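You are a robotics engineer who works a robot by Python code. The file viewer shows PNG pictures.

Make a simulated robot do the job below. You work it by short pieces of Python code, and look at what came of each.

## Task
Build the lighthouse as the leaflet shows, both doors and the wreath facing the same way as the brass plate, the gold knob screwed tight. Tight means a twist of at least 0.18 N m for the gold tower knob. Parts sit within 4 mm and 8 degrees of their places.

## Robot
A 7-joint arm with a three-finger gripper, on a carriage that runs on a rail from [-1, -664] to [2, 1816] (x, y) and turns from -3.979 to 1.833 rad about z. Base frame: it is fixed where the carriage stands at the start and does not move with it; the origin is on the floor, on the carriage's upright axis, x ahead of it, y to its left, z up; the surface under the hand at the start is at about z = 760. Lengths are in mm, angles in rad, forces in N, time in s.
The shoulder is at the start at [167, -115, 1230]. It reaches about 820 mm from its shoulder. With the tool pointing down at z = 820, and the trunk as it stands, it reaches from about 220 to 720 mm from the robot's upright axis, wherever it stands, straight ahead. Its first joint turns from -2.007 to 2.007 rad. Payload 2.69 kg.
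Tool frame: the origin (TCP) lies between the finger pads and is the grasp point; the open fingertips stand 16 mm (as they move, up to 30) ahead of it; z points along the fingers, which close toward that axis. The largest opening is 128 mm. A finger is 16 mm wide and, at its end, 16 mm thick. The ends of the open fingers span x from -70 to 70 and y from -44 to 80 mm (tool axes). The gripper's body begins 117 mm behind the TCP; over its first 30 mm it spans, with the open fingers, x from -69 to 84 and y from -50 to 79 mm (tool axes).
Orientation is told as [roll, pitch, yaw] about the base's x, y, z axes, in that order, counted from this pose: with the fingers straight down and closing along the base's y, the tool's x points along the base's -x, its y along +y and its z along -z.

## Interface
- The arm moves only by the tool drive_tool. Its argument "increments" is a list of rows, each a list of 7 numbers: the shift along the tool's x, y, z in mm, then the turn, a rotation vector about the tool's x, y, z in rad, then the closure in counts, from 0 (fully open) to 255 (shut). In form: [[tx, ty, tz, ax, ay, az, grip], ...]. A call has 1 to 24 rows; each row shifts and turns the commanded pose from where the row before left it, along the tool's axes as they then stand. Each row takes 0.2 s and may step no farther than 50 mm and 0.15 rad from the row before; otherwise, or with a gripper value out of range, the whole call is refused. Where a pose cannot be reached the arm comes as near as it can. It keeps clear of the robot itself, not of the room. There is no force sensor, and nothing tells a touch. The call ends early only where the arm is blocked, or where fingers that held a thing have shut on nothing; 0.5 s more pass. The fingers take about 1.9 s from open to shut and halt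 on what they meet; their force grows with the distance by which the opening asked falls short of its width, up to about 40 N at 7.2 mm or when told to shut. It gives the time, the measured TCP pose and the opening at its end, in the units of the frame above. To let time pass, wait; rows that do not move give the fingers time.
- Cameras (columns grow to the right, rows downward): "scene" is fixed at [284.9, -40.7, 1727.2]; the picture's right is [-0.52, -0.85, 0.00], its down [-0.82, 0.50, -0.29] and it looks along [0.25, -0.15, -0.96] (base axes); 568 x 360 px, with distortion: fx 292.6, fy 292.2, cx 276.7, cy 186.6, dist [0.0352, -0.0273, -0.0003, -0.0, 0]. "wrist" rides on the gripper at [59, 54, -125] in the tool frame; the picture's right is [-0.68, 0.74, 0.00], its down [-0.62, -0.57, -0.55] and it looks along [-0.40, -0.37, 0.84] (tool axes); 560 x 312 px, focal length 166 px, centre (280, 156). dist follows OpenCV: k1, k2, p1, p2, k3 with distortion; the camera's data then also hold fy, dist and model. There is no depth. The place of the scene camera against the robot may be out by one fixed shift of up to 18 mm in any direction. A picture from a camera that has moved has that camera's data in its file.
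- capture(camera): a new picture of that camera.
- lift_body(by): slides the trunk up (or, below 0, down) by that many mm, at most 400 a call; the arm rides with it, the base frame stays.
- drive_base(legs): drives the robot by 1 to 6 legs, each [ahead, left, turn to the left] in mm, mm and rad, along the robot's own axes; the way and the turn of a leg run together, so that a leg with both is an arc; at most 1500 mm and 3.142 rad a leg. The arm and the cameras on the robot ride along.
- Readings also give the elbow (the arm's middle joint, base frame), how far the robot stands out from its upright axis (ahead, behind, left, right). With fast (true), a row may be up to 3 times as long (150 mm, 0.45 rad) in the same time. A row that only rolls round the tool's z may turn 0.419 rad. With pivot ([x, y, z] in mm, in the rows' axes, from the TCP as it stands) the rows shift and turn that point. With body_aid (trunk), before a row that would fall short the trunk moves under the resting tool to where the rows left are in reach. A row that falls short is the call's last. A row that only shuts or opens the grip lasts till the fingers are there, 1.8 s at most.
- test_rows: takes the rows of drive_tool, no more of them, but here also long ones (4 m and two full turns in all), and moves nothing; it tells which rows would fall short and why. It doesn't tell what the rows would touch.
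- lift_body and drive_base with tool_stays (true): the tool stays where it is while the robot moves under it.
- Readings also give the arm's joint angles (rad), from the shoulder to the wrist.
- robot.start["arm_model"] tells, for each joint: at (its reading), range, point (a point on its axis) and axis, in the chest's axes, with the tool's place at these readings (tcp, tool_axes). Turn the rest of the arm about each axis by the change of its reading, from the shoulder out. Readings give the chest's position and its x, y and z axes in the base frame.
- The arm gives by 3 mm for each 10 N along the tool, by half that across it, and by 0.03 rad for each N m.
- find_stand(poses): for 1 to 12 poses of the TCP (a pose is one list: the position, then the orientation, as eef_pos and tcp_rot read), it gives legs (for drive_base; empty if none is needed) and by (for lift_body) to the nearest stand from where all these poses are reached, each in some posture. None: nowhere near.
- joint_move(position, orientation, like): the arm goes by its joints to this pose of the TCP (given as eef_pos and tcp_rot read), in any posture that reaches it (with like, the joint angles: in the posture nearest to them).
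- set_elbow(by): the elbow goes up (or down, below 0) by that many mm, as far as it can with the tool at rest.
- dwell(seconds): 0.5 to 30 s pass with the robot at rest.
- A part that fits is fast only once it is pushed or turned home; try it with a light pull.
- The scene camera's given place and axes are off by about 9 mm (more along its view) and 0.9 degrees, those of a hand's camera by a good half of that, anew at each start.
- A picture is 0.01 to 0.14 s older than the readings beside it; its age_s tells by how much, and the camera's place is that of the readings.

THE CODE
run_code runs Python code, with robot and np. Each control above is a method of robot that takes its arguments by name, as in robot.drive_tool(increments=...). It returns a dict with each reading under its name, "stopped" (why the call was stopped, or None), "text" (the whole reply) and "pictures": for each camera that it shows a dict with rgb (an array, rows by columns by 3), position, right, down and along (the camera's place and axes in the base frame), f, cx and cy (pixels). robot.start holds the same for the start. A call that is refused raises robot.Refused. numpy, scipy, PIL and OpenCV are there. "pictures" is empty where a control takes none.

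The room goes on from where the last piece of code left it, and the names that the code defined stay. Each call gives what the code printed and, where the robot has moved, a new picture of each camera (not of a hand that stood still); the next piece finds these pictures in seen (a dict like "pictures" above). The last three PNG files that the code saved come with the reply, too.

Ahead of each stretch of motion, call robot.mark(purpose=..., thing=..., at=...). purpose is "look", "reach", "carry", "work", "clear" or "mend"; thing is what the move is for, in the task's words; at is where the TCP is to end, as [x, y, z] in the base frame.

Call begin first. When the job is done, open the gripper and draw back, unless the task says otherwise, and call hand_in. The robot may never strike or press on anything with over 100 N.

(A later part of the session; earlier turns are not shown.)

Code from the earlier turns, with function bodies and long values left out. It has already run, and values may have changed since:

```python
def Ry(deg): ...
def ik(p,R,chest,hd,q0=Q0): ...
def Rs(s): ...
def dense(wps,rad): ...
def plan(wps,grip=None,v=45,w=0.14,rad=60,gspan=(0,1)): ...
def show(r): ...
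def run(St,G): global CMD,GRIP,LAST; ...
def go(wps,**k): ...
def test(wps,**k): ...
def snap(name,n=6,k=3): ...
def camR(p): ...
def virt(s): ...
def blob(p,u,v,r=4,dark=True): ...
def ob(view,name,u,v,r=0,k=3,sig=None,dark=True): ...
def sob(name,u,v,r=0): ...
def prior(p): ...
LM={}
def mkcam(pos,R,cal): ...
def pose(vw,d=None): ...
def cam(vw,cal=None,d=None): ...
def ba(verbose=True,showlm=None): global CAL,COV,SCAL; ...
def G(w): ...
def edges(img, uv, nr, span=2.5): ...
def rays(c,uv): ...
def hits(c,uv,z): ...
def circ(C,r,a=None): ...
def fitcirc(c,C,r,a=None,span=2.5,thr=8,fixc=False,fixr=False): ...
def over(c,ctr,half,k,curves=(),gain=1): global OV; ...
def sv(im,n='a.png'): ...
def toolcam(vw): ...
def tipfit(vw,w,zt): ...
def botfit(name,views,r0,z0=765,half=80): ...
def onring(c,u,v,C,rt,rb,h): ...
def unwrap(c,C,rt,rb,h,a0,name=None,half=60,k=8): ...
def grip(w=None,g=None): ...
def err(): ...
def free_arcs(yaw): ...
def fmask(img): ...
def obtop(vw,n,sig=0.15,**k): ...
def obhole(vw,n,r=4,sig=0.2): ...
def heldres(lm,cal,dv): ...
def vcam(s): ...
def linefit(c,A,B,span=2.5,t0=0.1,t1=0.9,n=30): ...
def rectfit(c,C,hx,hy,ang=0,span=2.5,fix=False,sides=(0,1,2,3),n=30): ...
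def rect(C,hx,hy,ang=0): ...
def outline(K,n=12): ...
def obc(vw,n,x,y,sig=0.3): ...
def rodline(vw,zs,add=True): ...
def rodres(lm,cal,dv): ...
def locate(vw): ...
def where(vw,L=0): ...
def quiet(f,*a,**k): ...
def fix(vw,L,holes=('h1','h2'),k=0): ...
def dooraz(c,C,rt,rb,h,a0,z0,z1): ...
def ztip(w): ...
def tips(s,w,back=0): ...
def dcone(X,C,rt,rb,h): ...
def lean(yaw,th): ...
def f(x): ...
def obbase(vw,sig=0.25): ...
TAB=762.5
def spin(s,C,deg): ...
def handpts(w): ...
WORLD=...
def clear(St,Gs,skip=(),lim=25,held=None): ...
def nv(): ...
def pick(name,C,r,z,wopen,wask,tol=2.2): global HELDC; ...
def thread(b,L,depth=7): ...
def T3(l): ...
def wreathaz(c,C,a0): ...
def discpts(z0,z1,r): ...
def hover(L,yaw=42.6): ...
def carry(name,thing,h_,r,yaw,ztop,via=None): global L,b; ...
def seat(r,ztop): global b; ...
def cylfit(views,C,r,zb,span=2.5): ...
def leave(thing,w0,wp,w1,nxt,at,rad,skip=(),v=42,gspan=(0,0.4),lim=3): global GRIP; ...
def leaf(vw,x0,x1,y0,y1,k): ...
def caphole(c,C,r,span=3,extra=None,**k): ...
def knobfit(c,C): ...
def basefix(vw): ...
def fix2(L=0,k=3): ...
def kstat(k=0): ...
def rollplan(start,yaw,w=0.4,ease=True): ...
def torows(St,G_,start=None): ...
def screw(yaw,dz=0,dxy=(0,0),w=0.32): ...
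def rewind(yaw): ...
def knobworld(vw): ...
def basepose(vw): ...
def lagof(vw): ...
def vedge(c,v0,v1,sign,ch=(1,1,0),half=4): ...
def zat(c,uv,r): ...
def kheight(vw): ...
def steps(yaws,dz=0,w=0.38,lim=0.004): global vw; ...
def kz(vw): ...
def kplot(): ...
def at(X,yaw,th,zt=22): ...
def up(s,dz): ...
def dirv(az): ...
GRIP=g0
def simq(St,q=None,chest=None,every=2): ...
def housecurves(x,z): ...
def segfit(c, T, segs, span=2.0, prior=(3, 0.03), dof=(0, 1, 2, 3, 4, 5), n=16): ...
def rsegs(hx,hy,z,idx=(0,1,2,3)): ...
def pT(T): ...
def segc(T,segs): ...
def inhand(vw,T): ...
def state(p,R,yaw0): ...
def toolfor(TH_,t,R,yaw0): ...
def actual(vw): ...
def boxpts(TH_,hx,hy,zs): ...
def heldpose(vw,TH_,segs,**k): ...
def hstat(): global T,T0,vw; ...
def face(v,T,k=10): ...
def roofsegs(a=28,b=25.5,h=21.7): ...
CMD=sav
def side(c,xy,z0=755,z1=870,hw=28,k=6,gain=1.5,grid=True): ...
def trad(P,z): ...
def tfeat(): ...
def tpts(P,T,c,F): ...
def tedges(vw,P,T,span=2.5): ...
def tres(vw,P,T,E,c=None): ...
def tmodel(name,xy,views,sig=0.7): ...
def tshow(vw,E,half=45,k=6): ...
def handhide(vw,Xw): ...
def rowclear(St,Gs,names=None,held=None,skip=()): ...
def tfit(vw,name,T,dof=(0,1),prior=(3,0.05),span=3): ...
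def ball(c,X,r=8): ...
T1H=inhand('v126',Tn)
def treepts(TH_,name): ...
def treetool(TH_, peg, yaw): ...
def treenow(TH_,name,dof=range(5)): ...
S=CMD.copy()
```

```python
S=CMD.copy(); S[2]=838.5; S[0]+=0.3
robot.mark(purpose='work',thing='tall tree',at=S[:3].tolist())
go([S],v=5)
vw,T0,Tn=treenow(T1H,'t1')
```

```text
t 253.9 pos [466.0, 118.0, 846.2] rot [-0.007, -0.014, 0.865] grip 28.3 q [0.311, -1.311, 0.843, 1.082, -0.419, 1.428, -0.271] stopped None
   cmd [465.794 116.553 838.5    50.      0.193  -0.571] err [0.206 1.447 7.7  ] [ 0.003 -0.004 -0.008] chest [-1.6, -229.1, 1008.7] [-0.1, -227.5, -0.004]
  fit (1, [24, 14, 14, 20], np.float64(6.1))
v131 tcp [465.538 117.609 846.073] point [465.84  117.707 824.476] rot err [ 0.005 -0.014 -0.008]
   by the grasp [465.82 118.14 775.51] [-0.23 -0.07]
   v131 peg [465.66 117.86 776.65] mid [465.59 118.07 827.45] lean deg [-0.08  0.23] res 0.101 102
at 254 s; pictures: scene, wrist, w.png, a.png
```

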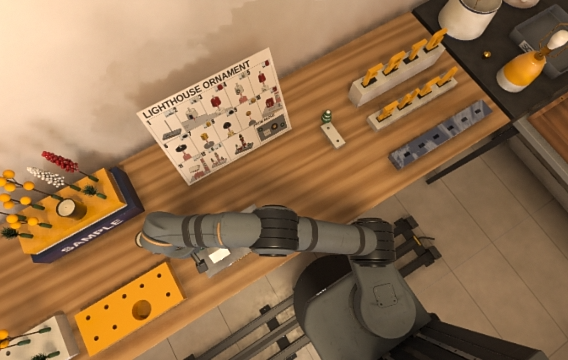

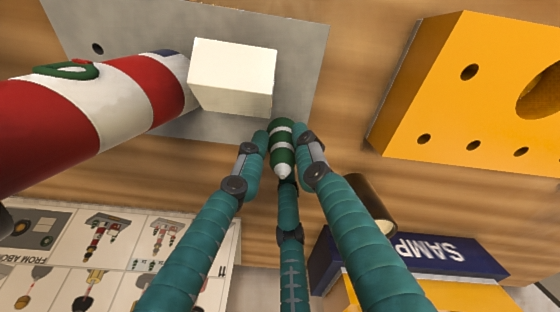

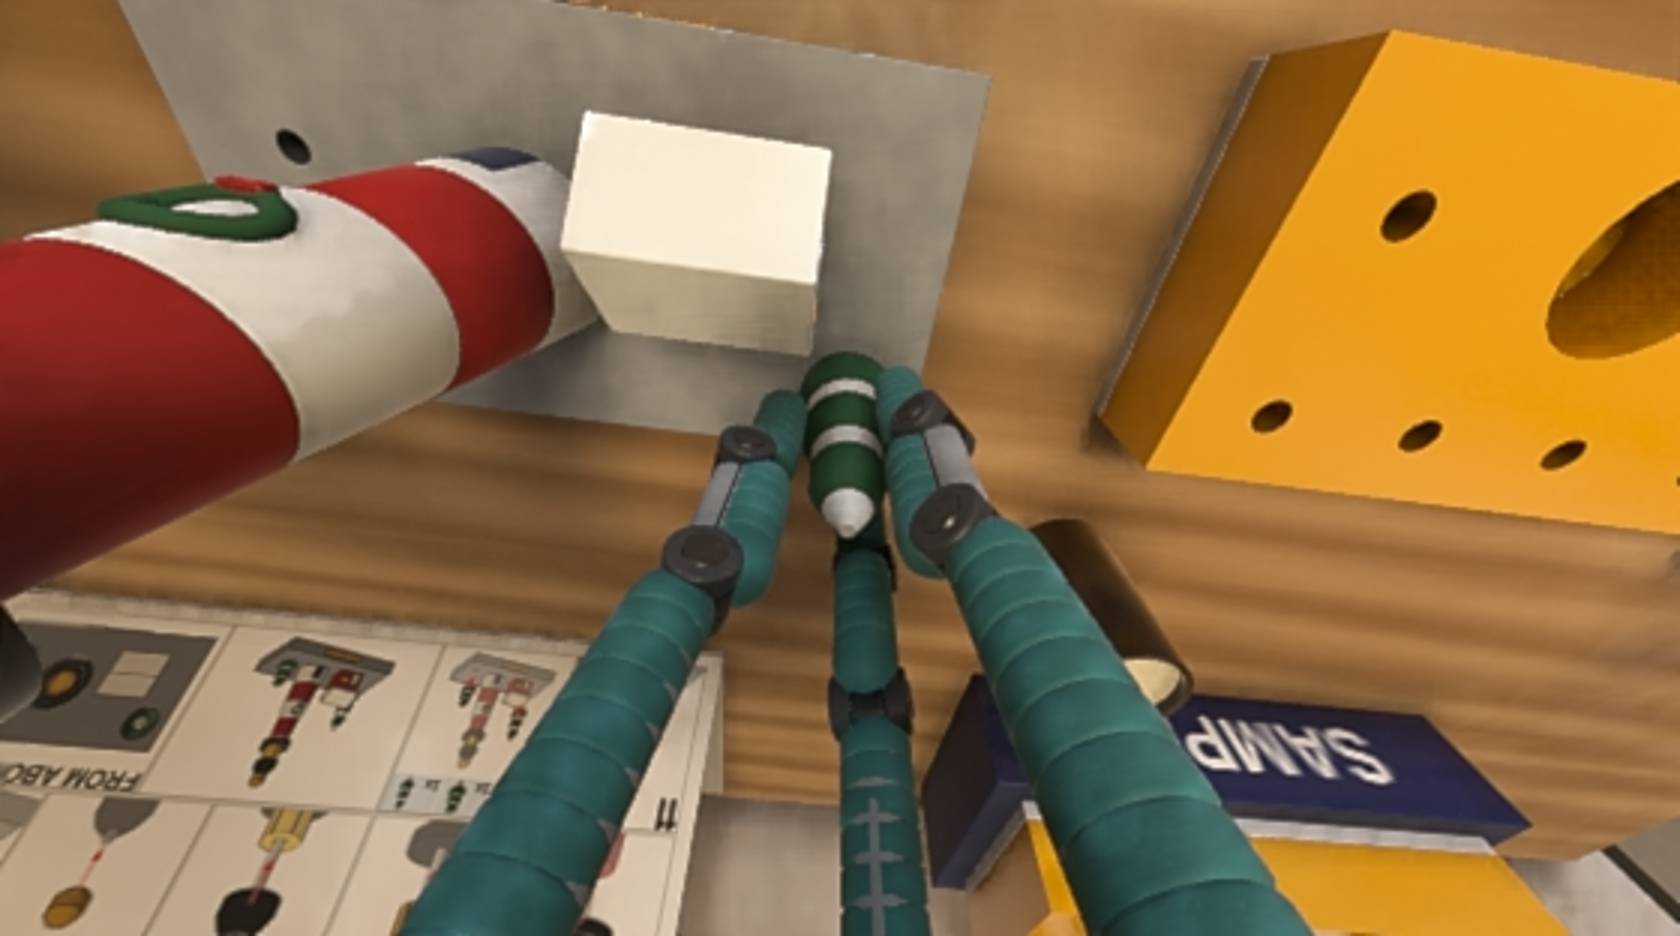

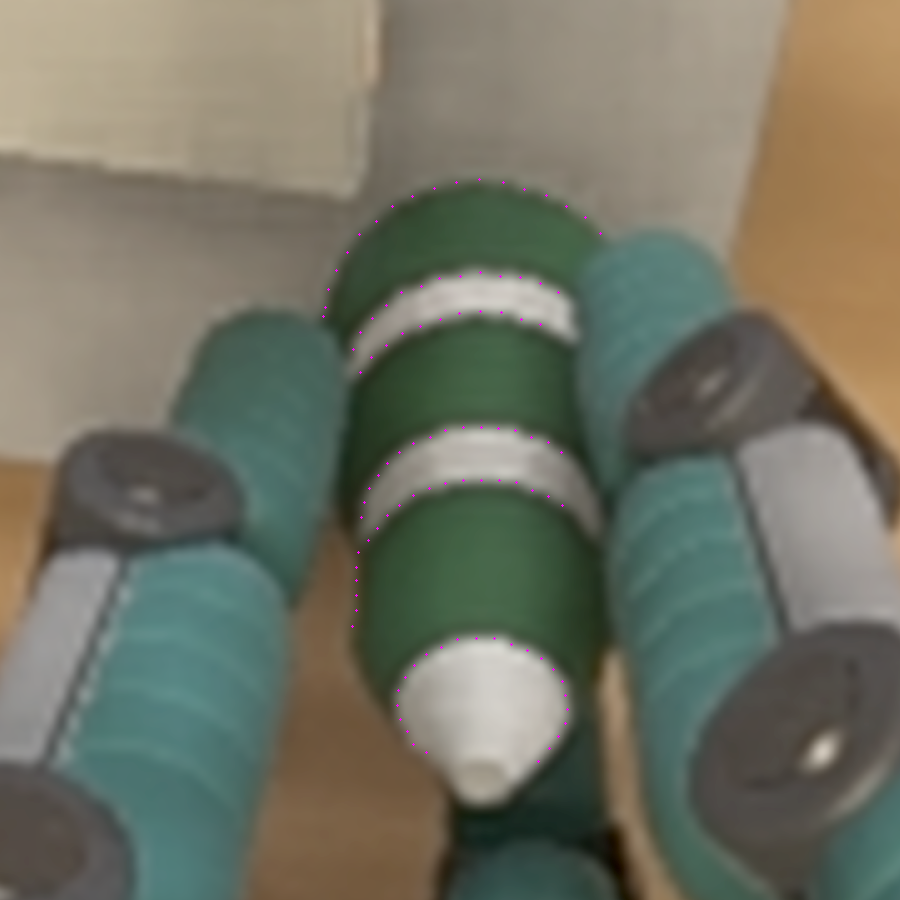

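```python
robot.mark(purpose='clear',thing='tall tree',at=[466,117,912])
S=CMD.copy(); S[2]=844.5
run(np.array([up(S,-2),S,S]),[GRIP,GRIP,G(44)])
go([up(S,67)],grip=G(50),v=25,gspan=(0.3,1))
vw,X=fix2(21.6)
T1F,E=tfit(vw,'t1',(np.array([465.8,117.8,776.6]),np.eye(3)),range(5),prior=(1,.1)); sv(tshow(vw,E,45,10))
WORLD['t1']=(466,117.7,18,788,832); WORLD['t1b']=(466,117.7,12,832,874)
h1=np.array(LM['h1']); print(h1)
for th in (5,6,7,8):
    s=at([h1[0],h1[1],804.8+14],163,th,21.6); print(th,s); rowclear([s,up(s,-3),up(s,19)],[G(28),G(44),G(28)])
```

```text
t 255.0 pos [465.4, 119.3, 845.1] rot [-0.007, -0.011, 0.863] grip 44.5 q [0.314, -1.314, 0.843, 1.087, -0.417, 1.424, -0.269] stopped None
   cmd [465.794 116.553 844.5    50.      0.193  -0.571] err [-0.394  2.747  0.6  ] [ 0.001 -0.002 -0.01 ] chest [-0.1, -229.3, 1008.6] [-0.1, -227.5, -0.004]
t 256.6 pos [469.0, 118.6, 911.3] rot [-0.007, -0.006, 0.864] grip 51.4 q [0.192, -1.178, 0.719, 1.044, -0.501, 1.641, -0.372] stopped None
   cmd [465.794 116.553 911.5    50.      0.193  -0.571] err [ 3.206  2.047 -0.2  ] [-0.003  0.001 -0.009] chest [-0.1, -229.2, 1008.6] [-0.1, -227.5, -0.004]
  fit (1, [30, 25, 22, 26], np.float64(12.9))
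v132 tcp [466.445 117.516 911.3  ] point [466.644 117.518 889.701] rot err [ 0.    -0.009 -0.009]
   v132 peg [466.25 118.03 775.92] mid [466.23 118.07 826.71] lean deg [-0.01  0.04] res 0.19 138
[409.581 -62.252 788.47 ]
5 [409.031 -64.053 840.318 163.      4.782  -1.462]
((409, -64, 840, 163), (12, 's7'), 'roof', 84)
((409, -64, 837, 163), (11, 's5'), 'roof', 78)
((409, -64, 859, 163), (11, 's7'), 'roof', 85)
6 [408.921 -64.412 840.282 163.      5.738  -1.754]
((409, -64, 840, 163), (15, 's7'), 'roof', 85)
((409, -64, 837, 163), (13, 's5'), 'roof', 79)
((409, -64, 859, 163), (14, 's7'), 'roof', 86)
7 [408.812 -64.77  840.239 163.      6.694  -2.047]
((409, -65, 840, 163), (17, 's5'), 'roof', 85)
((409, -65, 837, 163), (15, 's5'), 'roof', 79)
((409, -65, 859, 163), (16, 's7'), 'roof', 86)
8 [408.702 -65.127 840.19  163.      7.65   -2.339]
((409, -65, 840, 163), (19, 's5'), 'roof', 86)
((409, -65, 837, 163), (17, 's5'), 'roof', 80)
((409, -65, 859, 163), (19, 's7'), 'roof', 86)
at 257 s; pictures: scene, wrist, w.png, a.png
```

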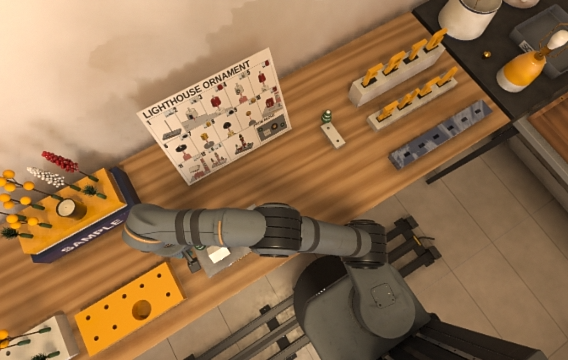

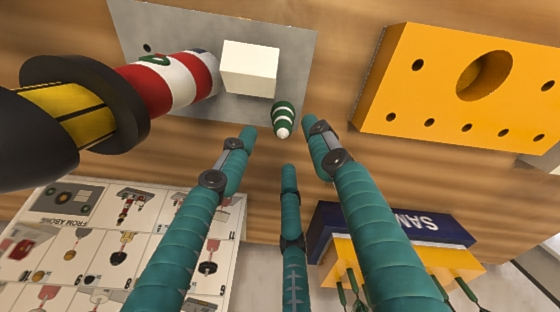

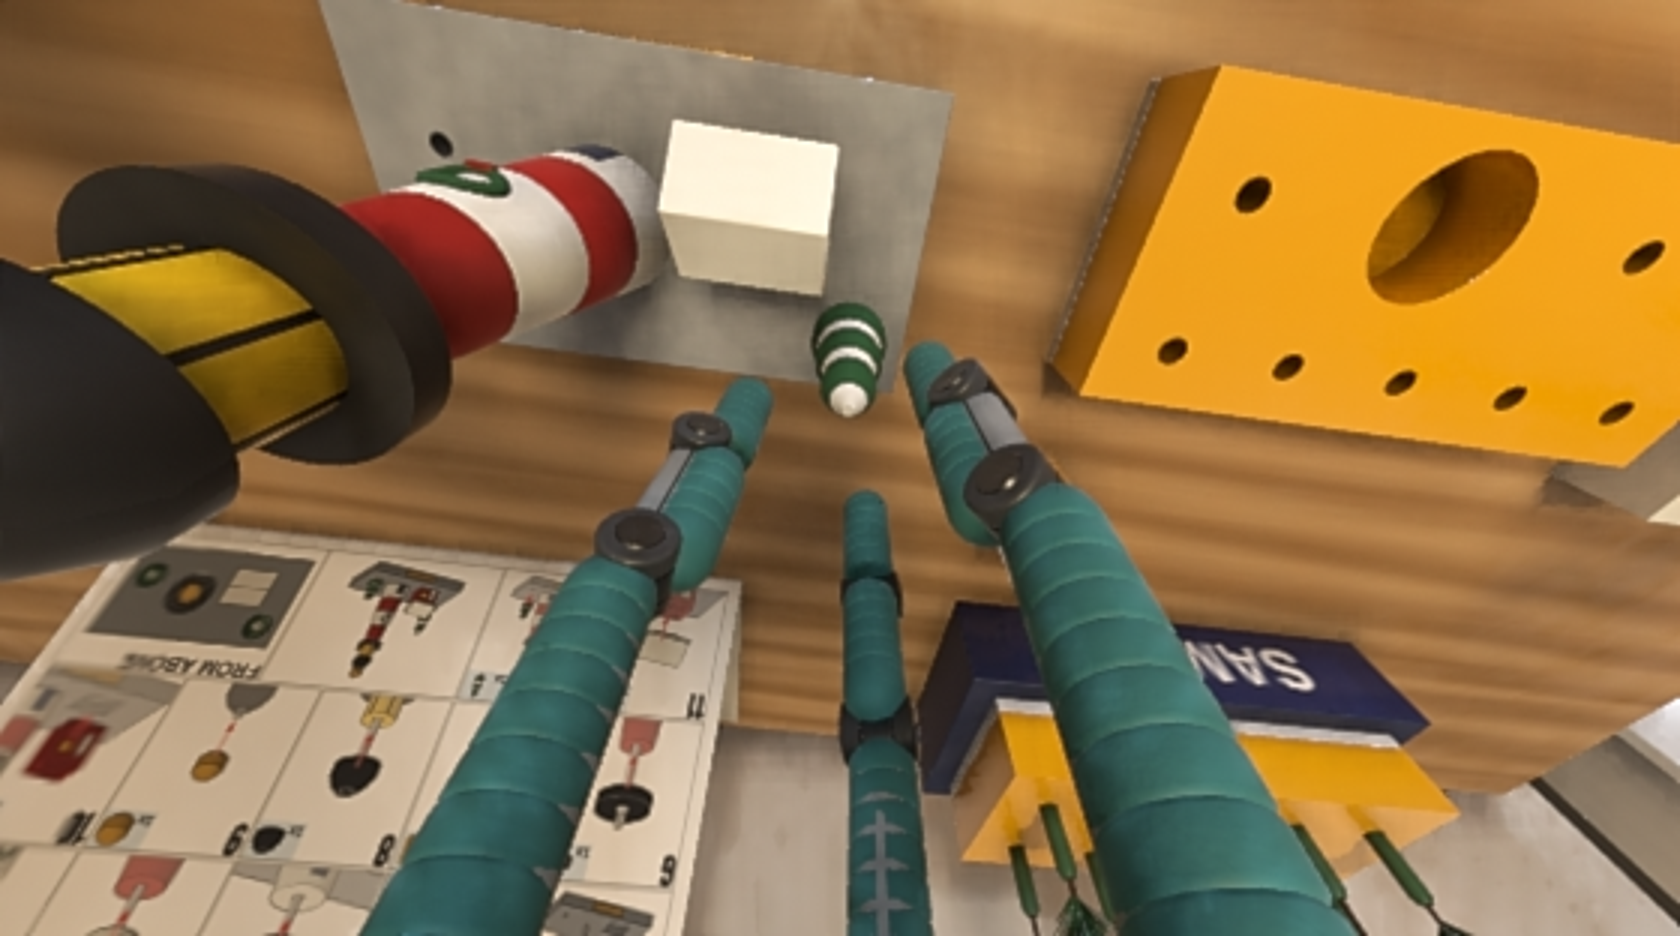

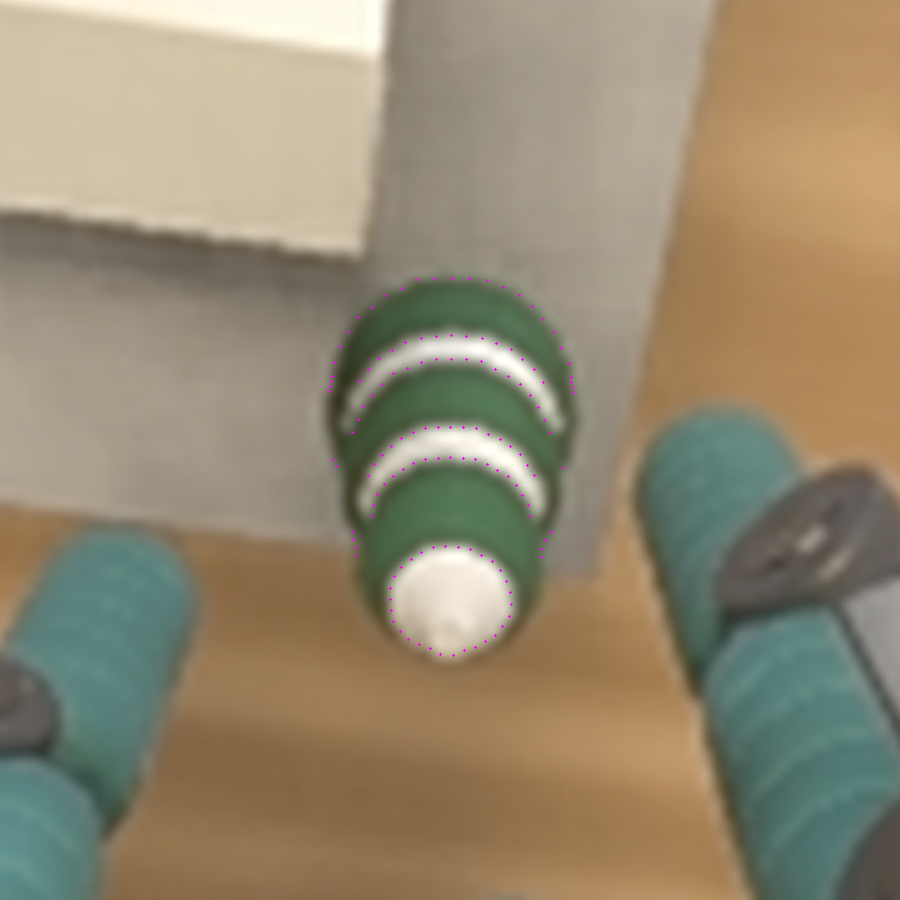

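```python
SG=at([633.9,-478.8,805.3],105,6,21.6); H2=up(SG,52)
wps=[np.array([585,105,925,52,0,0]),np.r_[595,-110,925,lean(68,2)],np.r_[625,-430,915,lean(100,5.5)],H2]
pl=plan(wps,grip=G(54),v=42,rad=60); clear(*pl,lim=70); q=simq(pl[0],every=3); simq([SG],q); test(wps+[SG],v=42,rad=60)
```

```text
19 rows, clearance {'rod': (63.5, 0), 't1': (50.9, 0), 's2': (60.0, 0), 's3': (55.6, 0), 's4': (50.2, 0), 's5': (41.8, 0), 's6': (51.7, 0), 's7': (46.9, 0), 's8': (55.1, 0), 'knob': (55.7, 5), 'house': (59.7, 0), 't1b': (11.1, 1), 't2b': (19.2, 18), 't2': (53.9, 18), 'bl2': (62.9, 18), 'bl3': (65.2, 18)}
0 [482. 115. 913.  50.   0.  -0.] [ 0.16 -1.11  0.73  1.01 -0.51  1.67 -0.43] 0.0
3 [581.  76. 924.  54.  -0.  -0.] [-0.04 -0.65  0.84  0.76 -0.6   1.87 -0.85] 0.0
6 [592. -44. 925.  63.  -1.  -1.] [ 0.31 -0.87  0.68  1.06 -0.52  1.66 -1.04] 0.0
9 [ 600. -166.  923.   74.   -0.   -2.] [ 0.56 -0.93  0.59  1.24 -0.47  1.52 -1.36] 0.0
12 [ 612. -286.  919.   86.    0.   -4.] [ 0.74 -0.86  0.58  1.27 -0.42  1.45 -1.8 ] 0.0
15 [ 623. -407.  913.   98.    1.   -5.] [ 0.85 -0.7   0.66  1.15 -0.4   1.47 -2.29] 0.0
18 [ 632. -479.  879.  105.    2.   -6.] [ 0.89 -0.59  0.8   1.03 -0.36  1.45 -2.56] 0.0
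0 [ 632. -479.  827.  105.    2.   -6.] [ 0.94 -0.66  0.87  1.11 -0.29  1.26 -2.49] 0.0
20 rows: every row is in reach
at 257 s; pictures: scene, wrist
```

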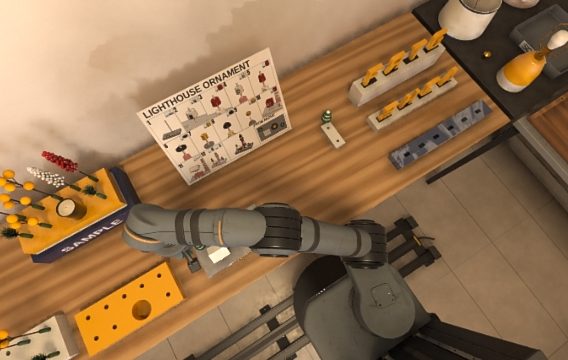

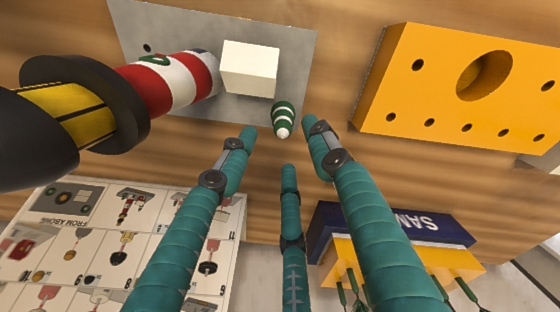

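```python
SG=at([633.9,-478.8,805.3],100,6,21.6); H2=up(SG,52)
wps=[np.array([495,115,926,50,0,0]),np.array([585,105,928,52,0,0]),np.r_[595,-110,925,lean(66,2)],np.r_[625,-430,915,lean(96,5.5)],H2]
pl=plan(wps,grip=G(54),v=42,rad=60); clear(*pl,lim=50)
robot.mark(purpose='reach',thing='short tree',at=SG[:3].tolist())
run(*pl)
vw=nv(); snap(vw); where(vw,21.6)
TT2=(np.array([633.9,-478.8,TAB]),np.eye(3))
Tn,E=tfit(vw,'t2',TT2); tfit(vw,'t2',Tn,range(5)); sv(tshow(vw,E,40,10))
```

```text
19 rows, clearance {'s5': (41.9, 0), 's7': (47.0, 0), 't1b': (15.7, 0), 't2b': (19.2, 18)}
t 260.9 pos [630.9, -478.4, 880.7] rot [-0.103, 0.002, 1.74] grip 54.1 q [0.876, -0.583, 0.785, 1.061, -0.36, 1.424, -2.456] stopped None
   cmd [ 631.676 -479.192  878.782  100.       1.042   -5.909] err [-0.776  0.792  1.918] [-0.002  0.001 -0.005] chest [-0.5, -227.5, 1008.3] [-0.1, -227.5, -0.004]
v133 tcp [ 630.602 -478.686  879.557] point [ 632.812 -478.36   858.073] rot err [ 0.015 -0.102 -0.006]
   v133 peg [ 633.65 -478.71  762.5 ] mid [ 633.65 -478.71  805.44] lean deg [0. 0.] res 0.192 125
   v133 peg [ 633.53 -478.83  764.11] mid [ 633.25 -479.14  807.04] lean deg [-0.36 -0.42] res 0.195 124
at 261 s; pictures: scene, wrist, w.png, a.png
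```

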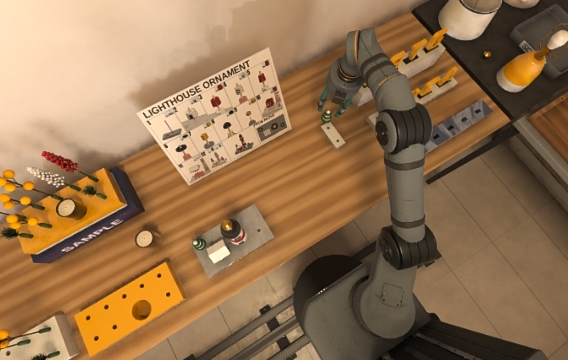

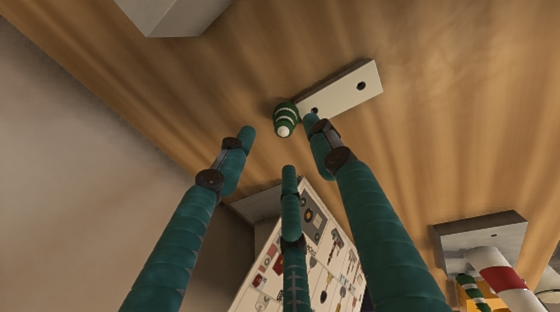

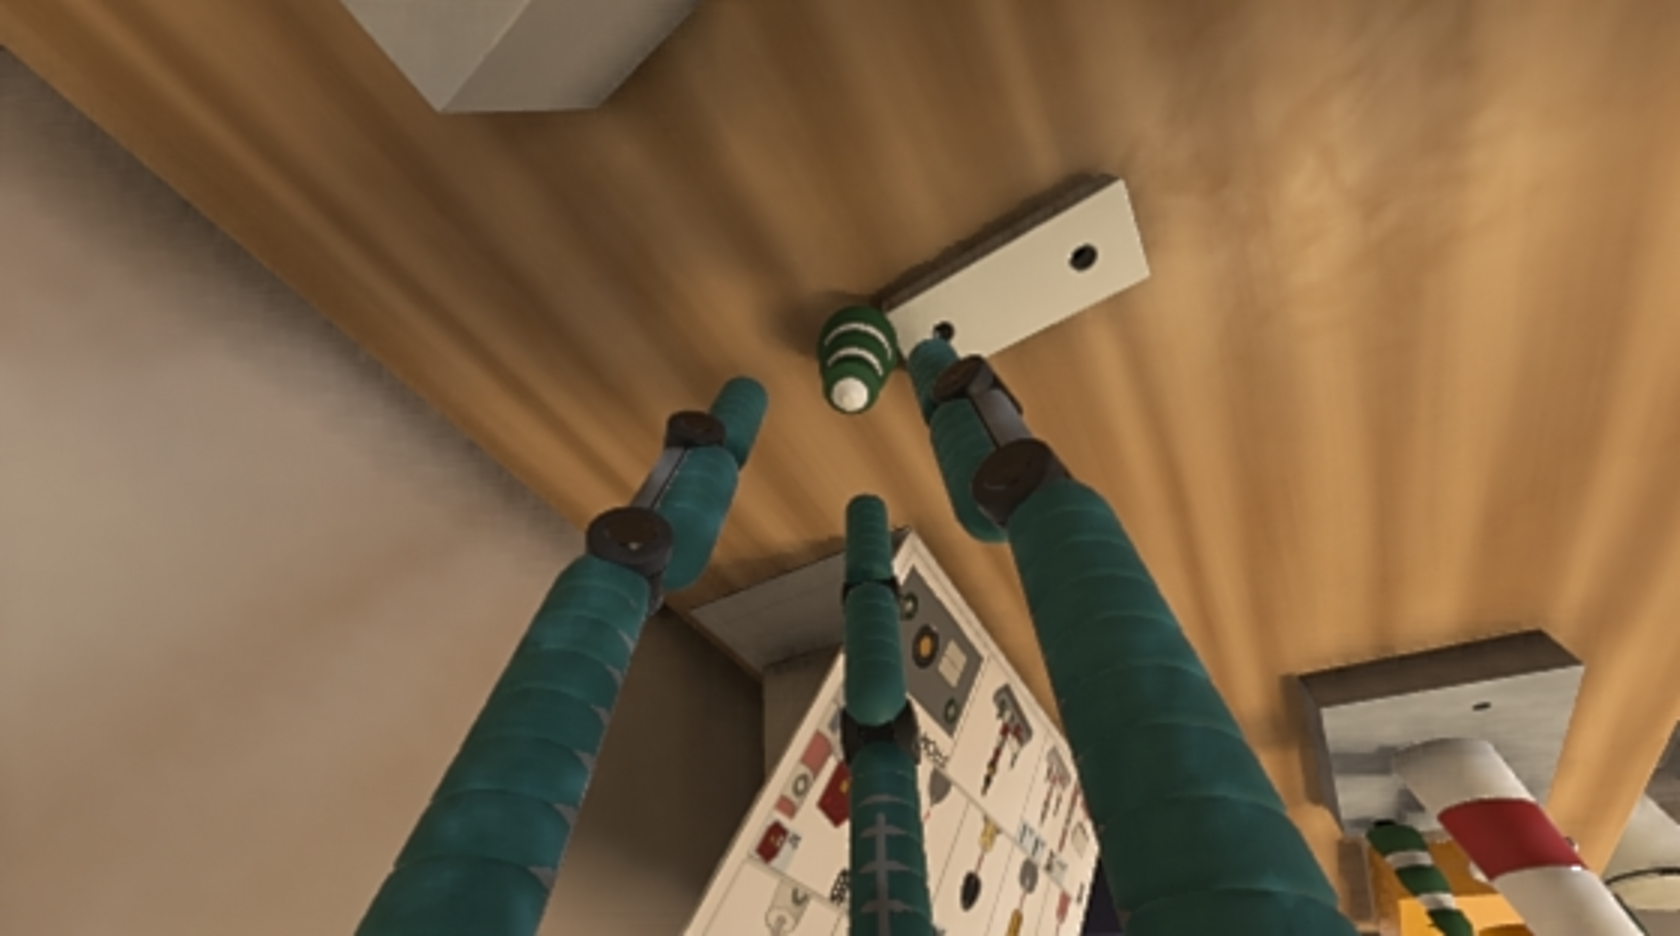

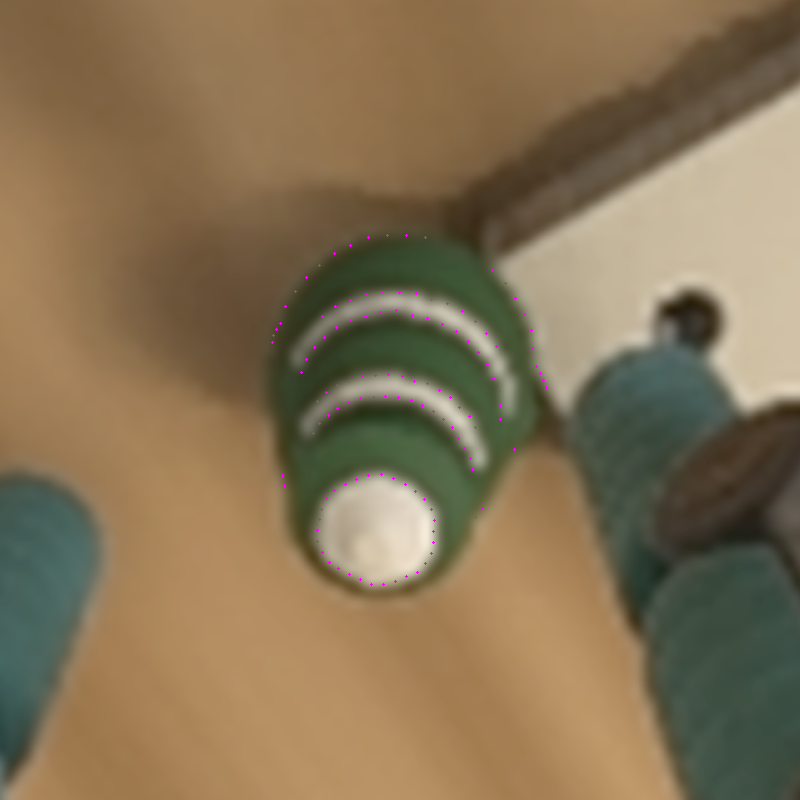

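```python
S=at([633.65+0.7,-478.75-0.5,805.3-0.6],100,6,21.6)
go([S],grip=G(46),v=18,gspan=(0.5,1))
vw=nv(); snap(vw); X=where(vw,21.6)
T2s,E=tfit(vw,'t2',TT2); tfit(vw,'t2',T2s,(0,1,2)); tfit(vw,'t2',T2s,range(5)); sv(tshow(vw,E,45,10)); print(tips(state(*pose(vw),100),28))
```

```text
t 262.3 pos [630.2, -478.8, 826.4] rot [-0.102, 0.001, 1.739] grip 46.2 q [0.963, -0.693, 0.873, 1.117, -0.295, 1.244, -2.379] stopped None
   cmd [ 632.126 -479.642  826.182  100.       1.042   -5.909] err [-1.926  0.842  0.218] [-0.001  0.003 -0.006] chest [-0.6, -229.5, 1010.8] [-0.1, -227.5, -0.004]
v134 tcp [ 630.502 -479.406  826.594] point [ 632.708 -479.054  805.109] rot err [ 0.017 -0.102 -0.005]
   v134 peg [ 634.08 -478.82  762.5 ] mid [ 634.08 -478.82  805.44] lean deg [0. 0.] res 0.1 136
   v134 peg [ 634.02 -478.89  762.67] mid [ 634.02 -478.89  805.61] lean deg [0. 0.] res 0.1 136
   v134 peg [ 633.97 -478.92  763.21] mid [ 633.84 -479.09  806.15] lean deg [-0.18 -0.22] res 0.1 134
[[ 611.134 -482.746  802.893]
 [ 646.698 -495.99   806.328]
 [ 640.275 -458.43   806.283]]
at 262 s; pictures: scene, wrist, w.png, a.png
```

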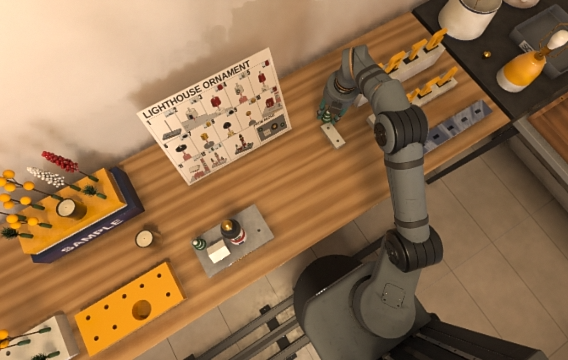

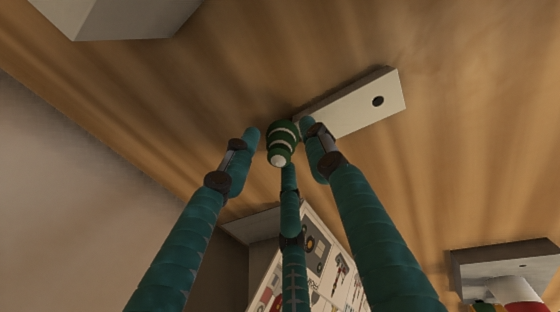

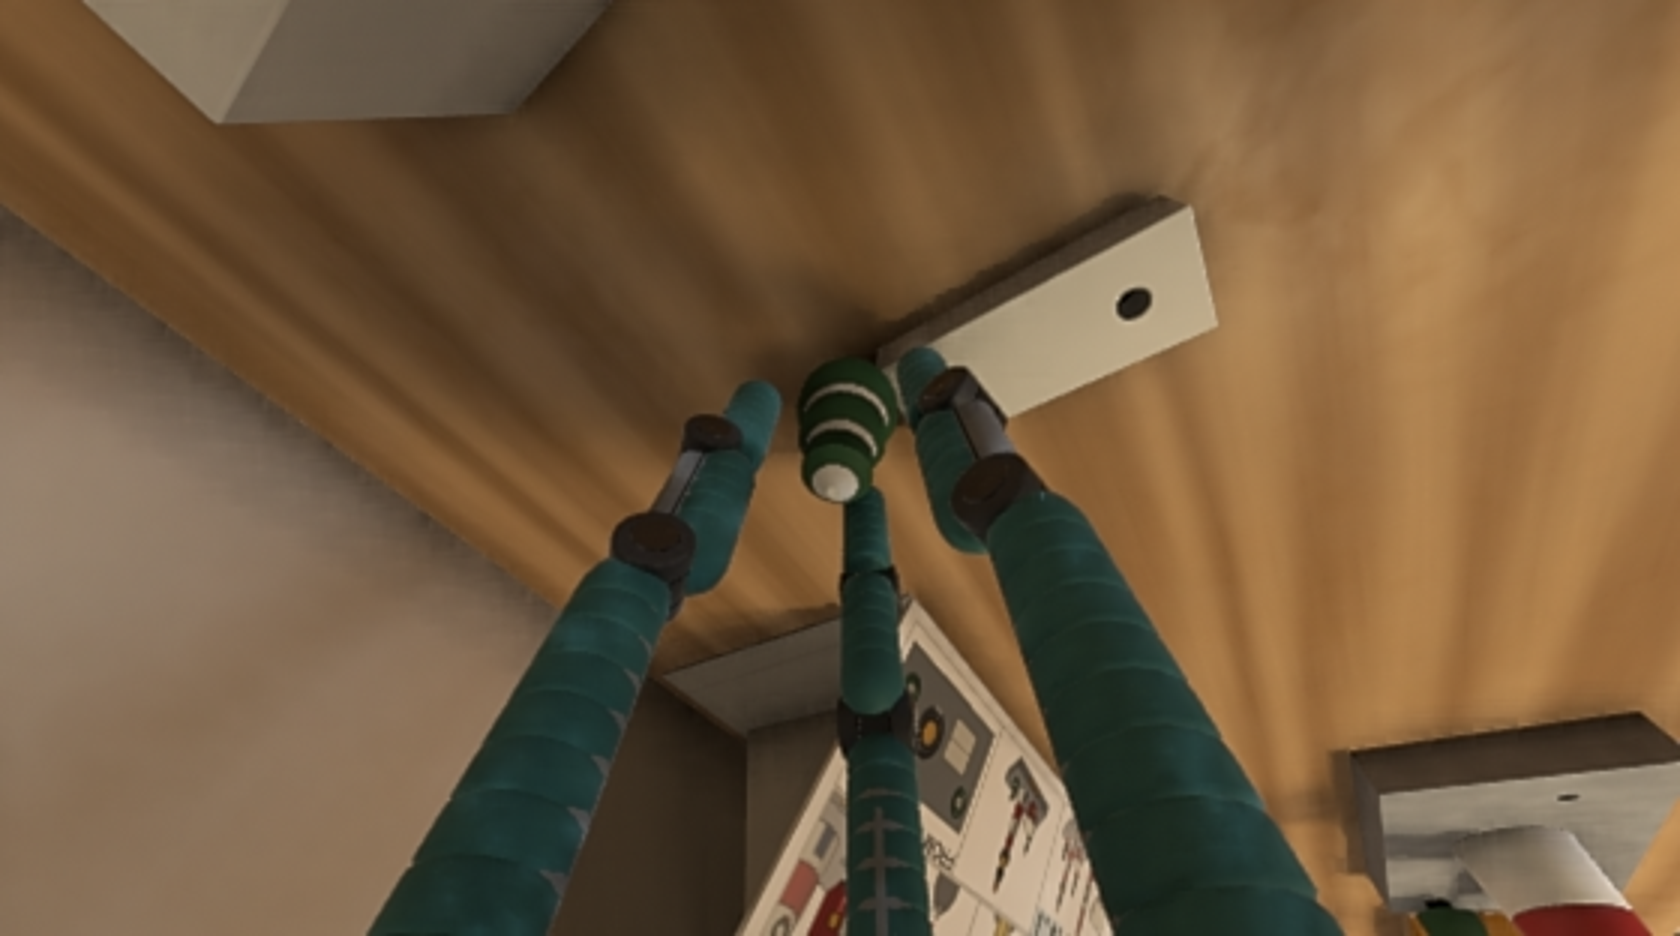

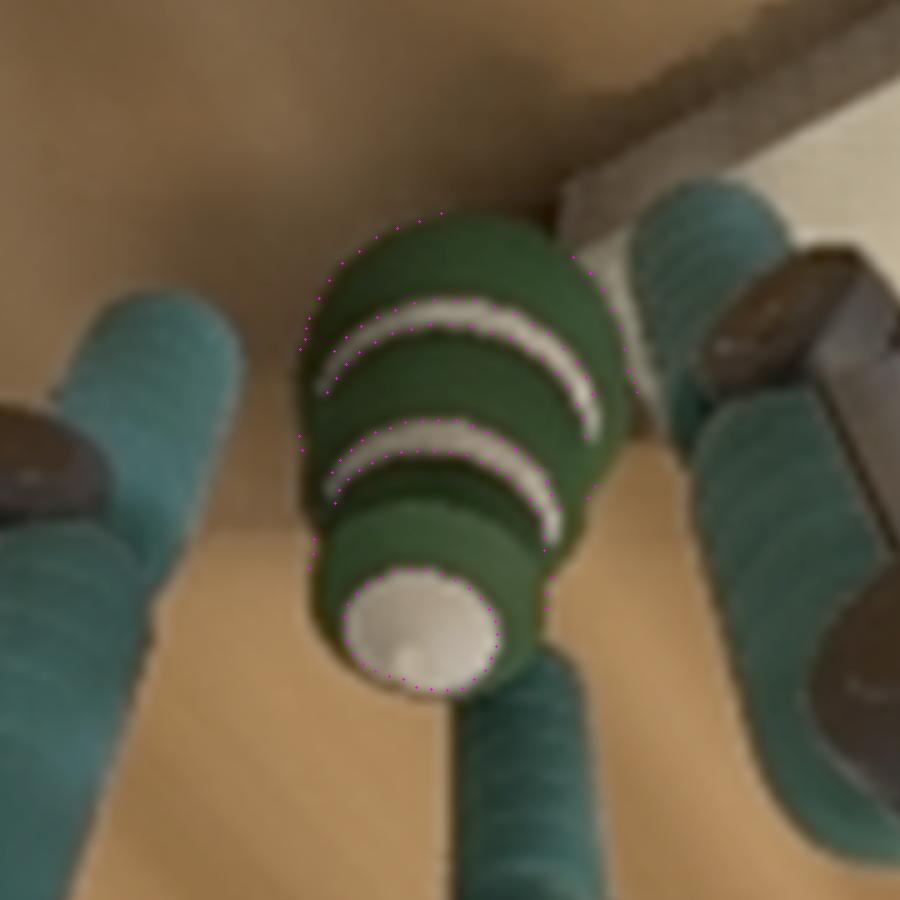

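```python
S=CMD+np.array([1.6,0.25,0,0,0,0])
run(np.array([S,S,S]),[G(41),G(34),G(24.5)])
vw=nv(); snap(vw); where(vw,21.6)
tfit(vw,'t2',T2s); tfit(vw,'t2',T2s,range(5)); Tn,E=tfit(vw,'t2',T2s,(0,1,3,4)); sv(tshow(vw,E,45,10))
T2H=inhand(vw,Tn); print(T2H)
SE=treetool(T2H,h1-[0,0,12],163); print(SE)
```

```text
t 263.6 pos [632.8, -479.3, 827.9] rot [-0.104, 0.003, 1.739] grip 28.9 q [0.956, -0.686, 0.876, 1.107, -0.297, 1.253, -2.381] stopped None
   cmd [ 633.726 -479.392  826.182  100.       1.042   -5.909] err [-0.926  0.092  1.718] [-0.003  0.    -0.006] chest [-0.6, -229.5, 1010.8] [-0.1, -227.5, -0.004]
v135 tcp [ 632.409 -479.662  827.509] point [ 634.627 -479.324  806.026] rot err [ 0.016 -0.103 -0.006]
   v135 peg [ 634.97 -479.09  762.5 ] mid [ 634.97 -479.09  805.44] lean deg [0. 0.] res 0.1 102
   v135 peg [ 634.04 -479.27  764.17] mid [ 634.2  -479.71  807.11] lean deg [ 0.22 -0.58] res 0.097 103
   v135 peg [ 634.37 -479.07  762.5 ] mid [ 634.8  -479.09  805.44] lean deg [ 0.58 -0.02] res 0.098 103
(array([-0.375,  4.73 , 64.866]), array([[ 0.168, -0.986,  0.004],
       [-0.979, -0.167, -0.114],
       [ 0.113,  0.015, -0.994]]))
[408.912 -64.845 841.454 163.      6.176  -2.125]
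at 264 s; pictures: scene, wrist, w.png, a.png
```

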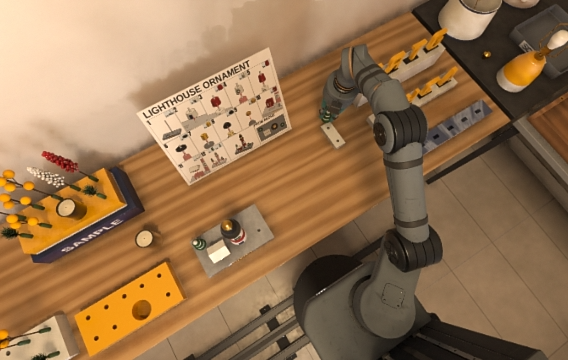

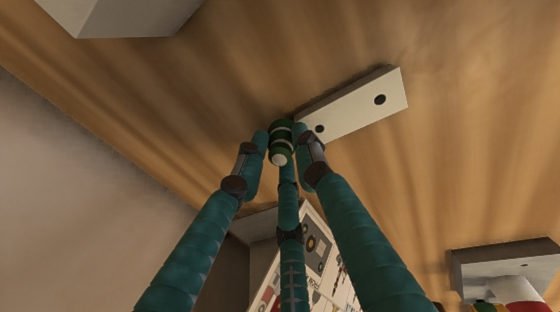

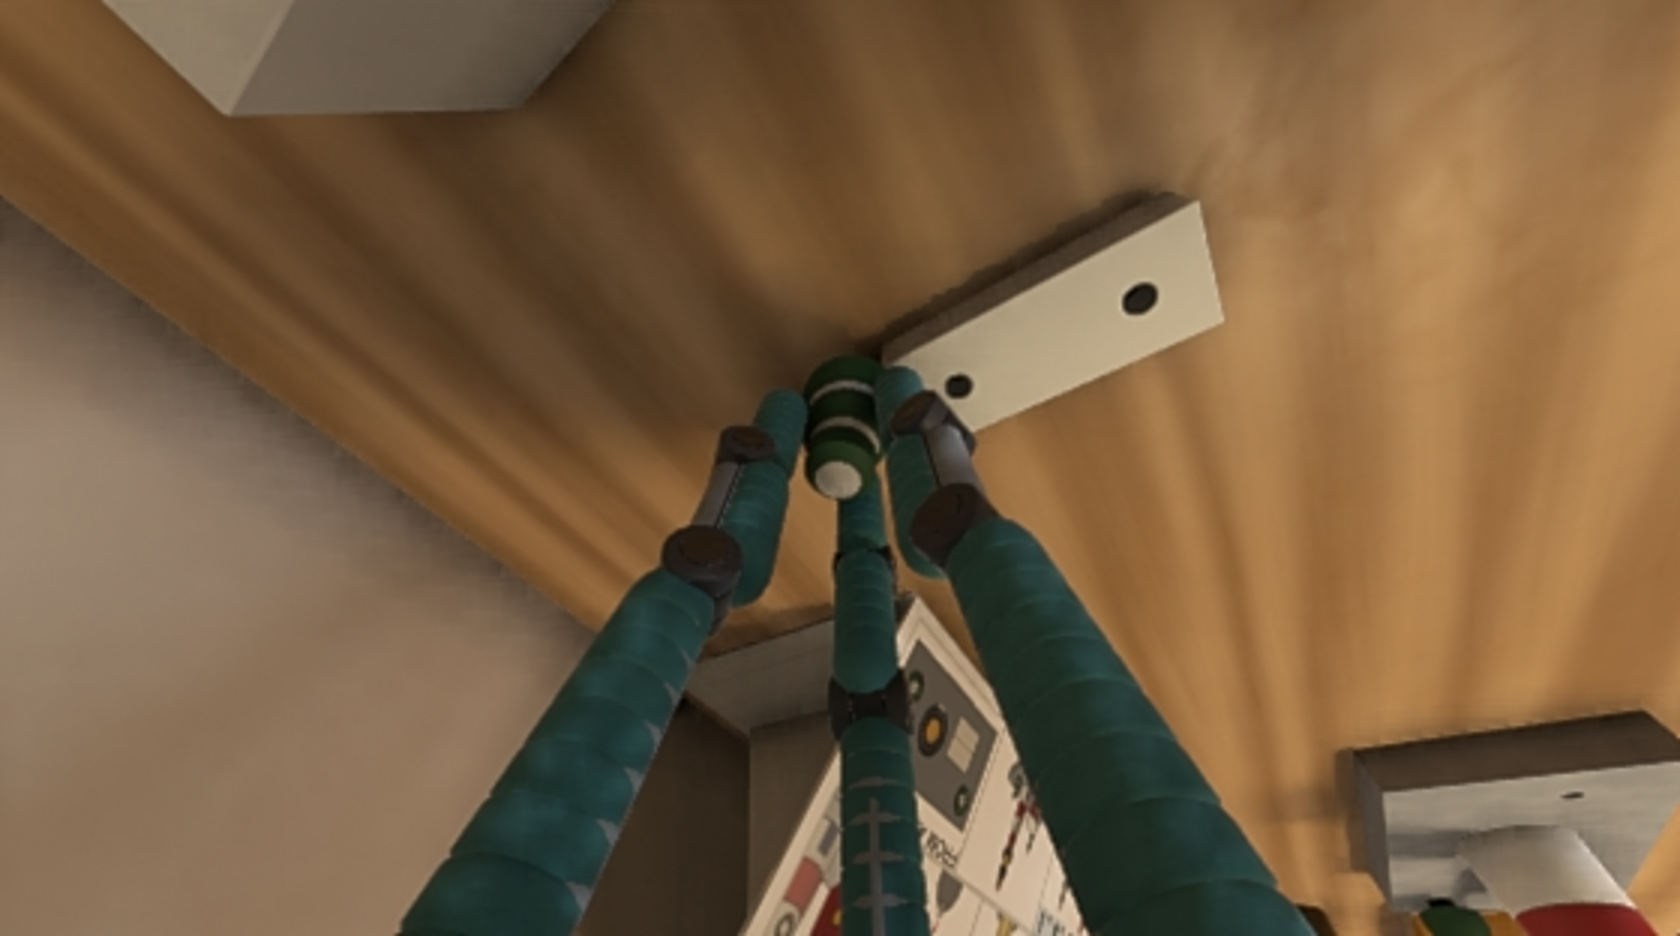

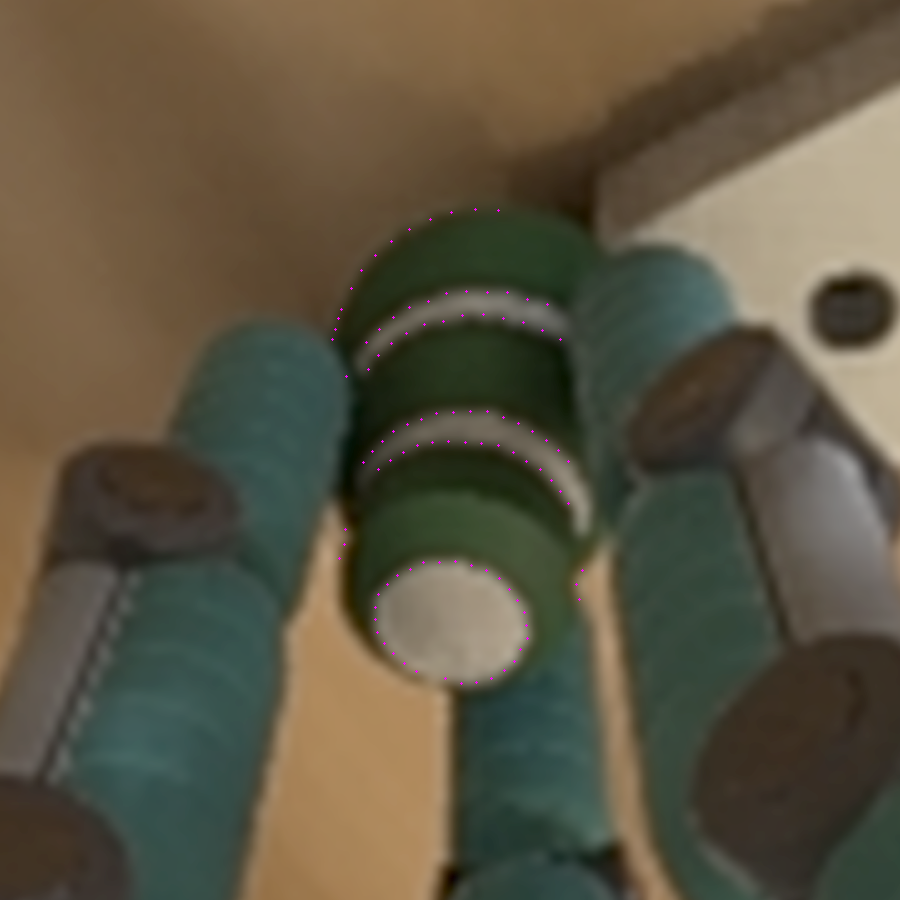

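```python
Hh=treetool(T2H,h1+[0,-1,7],163); held=treepts(T2H,'t2')
wps=[up(CMD,55),np.r_[430,-230,895,lean(145,6.5)],up(Hh,24)+np.r_[dirv(253)[:2]*40,0,0,0,0],Hh]
pl=plan(wps,v=36,rad=45); m=clear(*pl,held=held,skip=('t2','t2b'),lim=40); rowclear(*pl,held=held,skip=('t2','t2b')); simq(pl[0],every=3); test(wps+[SE],v=36,rad=45)
```

```text
17 rows, clearance {'bl2': (3.6, 0), 'bl3': (29.8, 0), 's7': (16.1, 16), 's1': (23.8, 16), 's8': (23.3, 16), 'knob': (25.4, 16), 's2': (27.3, 16), 's5': (30.4, 16), 's6': (22.9, 16), 's3': (31.0, 16), 'rod': (32.6, 16), 's4': (35.0, 16)}
((634, -479, 840, 100), (8, 'bl2'), 'roof', 498)
((629, -473, 867, 101), (19, 'bl2'), 'roof', 496)
((609, -450, 883, 105), (35, 'bl2'), 'roof', 475)
((587, -423, 884, 110), (39, 'bl2'), 'roof', 449)
((565, -395, 886, 115), (59, 'bl1'), 'roof', 424)
((543, -368, 887, 120), (78, 'bl1'), 'roof', 397)
((521, -341, 889, 125), (102, 'bl1'), 'roof', 366)
((499, -314, 890, 130), (129, 'bl1'), 'roof', 336)
((476, -287, 892, 135), (158, 'bl1'), 'roof', 307)
((454, -260, 893, 140), (190, 'bl1'), 'roof', 280)
((435, -230, 894, 145), (174, 's5'), 'roof', 250)
((422, -198, 892, 150), (145, 's5'), 'roof', 218)
((413, -164, 889, 154), (113, 's7'), 'roof', 185)
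((405, -130, 886, 159), (81, 's7'), 'roof', 153)
((403, -96, 876, 162), (48, 's7'), 'roof', 120)
((406, -76, 866, 163), (26, 's7'), 'roof', 98)
((409, -66, 860, 163), (16, 's7'), 'roof', 88)
0 [ 634. -479.  840.  100.    1.   -6.] [ 0.94 -0.66  0.86  1.08 -0.31  1.3  -2.41] 0.0
3 [ 587. -423.  884.  110.    2.   -5.] [ 1.03 -0.87  0.63  1.34 -0.3   1.27 -2.46] 0.0
6 [ 521. -341.  889.  125.    3.   -5.] [ 1.12 -1.16  0.43  1.67 -0.23  1.11 -2.48] 0.0
9 [ 454. -260.  893.  140.    5.   -4.] [ 1.14 -1.42  0.27  1.91 -0.19  1.01 -2.48] 0.0
12 [ 413. -164.  889.  154.    6.   -3.] [ 1.02 -1.61  0.24  1.98 -0.18  0.96 -2.41] 0.0
15 [406. -76. 866. 163.   6.  -2.] [ 0.87 -1.67  0.37  1.89 -0.17  0.91 -2.33] 0.0
16 [409. -66. 860. 163.   6.  -2.] [ 0.85 -1.67  0.4   1.87 -0.17  0.89 -2.31] 0.0
18 rows: every row is in reach
at 264 s; pictures: scene, wrist
```

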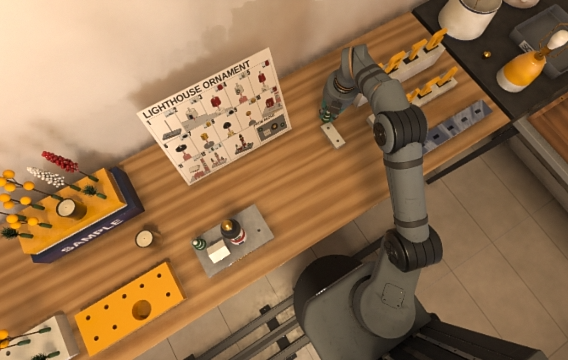

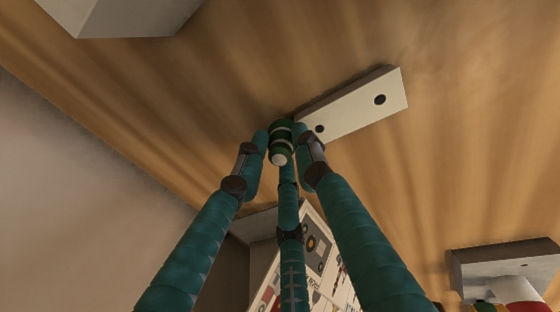

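```python
St,Gs=pl; St=np.vstack([St[:-2],0.3*St[-3]+0.7*St[-2]+[0,0,1,0,0,0],0.6*St[-2]+0.4*St[-1]+[0,0,3,0,0,0],up(St[-1],3)+[0,-1,0,0,0,0],St[-1]]); Gs=np.full(len(St),GRIP)
robot.mark(purpose='carry',thing='short tree',at=SE[:3].tolist())
run(St,Gs)
vw,T0,Tn=treenow(T2H,'t2'); tfit(vw,'t2',T0,(0,1,3,4)); print(h1)
```

```text
t 267.7 pos [407.4, -64.7, 860.6] rot [-0.116, 0.009, 2.84] grip 28.9 q [0.81, -1.635, 0.375, 1.902, -0.171, 0.881, -2.288] stopped None
   cmd [408.912 -65.845 860.454 163.      6.176  -2.125] err [-1.512  1.145  0.146] [ 0.    -0.005 -0.005] chest [-0.5, -228.4, 1007.6] [-0.1, -227.5, -0.004]
  fit (0, [14, 19, 30, 30], np.float64(6.1))
v136 tcp [409.02  -64.077 859.811] point [409.96  -61.751 838.357] rot err [ 0.108 -0.043 -0.005]
   by the grasp [410.09 -61.47 794.83] [-0.34 -0.02]
   v136 peg [410.01 -61.87 795.77] mid [409.95 -62.05 838.72] lean deg [-0.08 -0.24] res 0.101 104
   v136 peg [410.   -61.62 794.83] mid [409.81 -61.57 837.77] lean deg [-0.26  0.07] res 0.099 106
[409.581 -62.252 788.47 ]
at 268 s; pictures: scene, wrist, w.png, a.png
```

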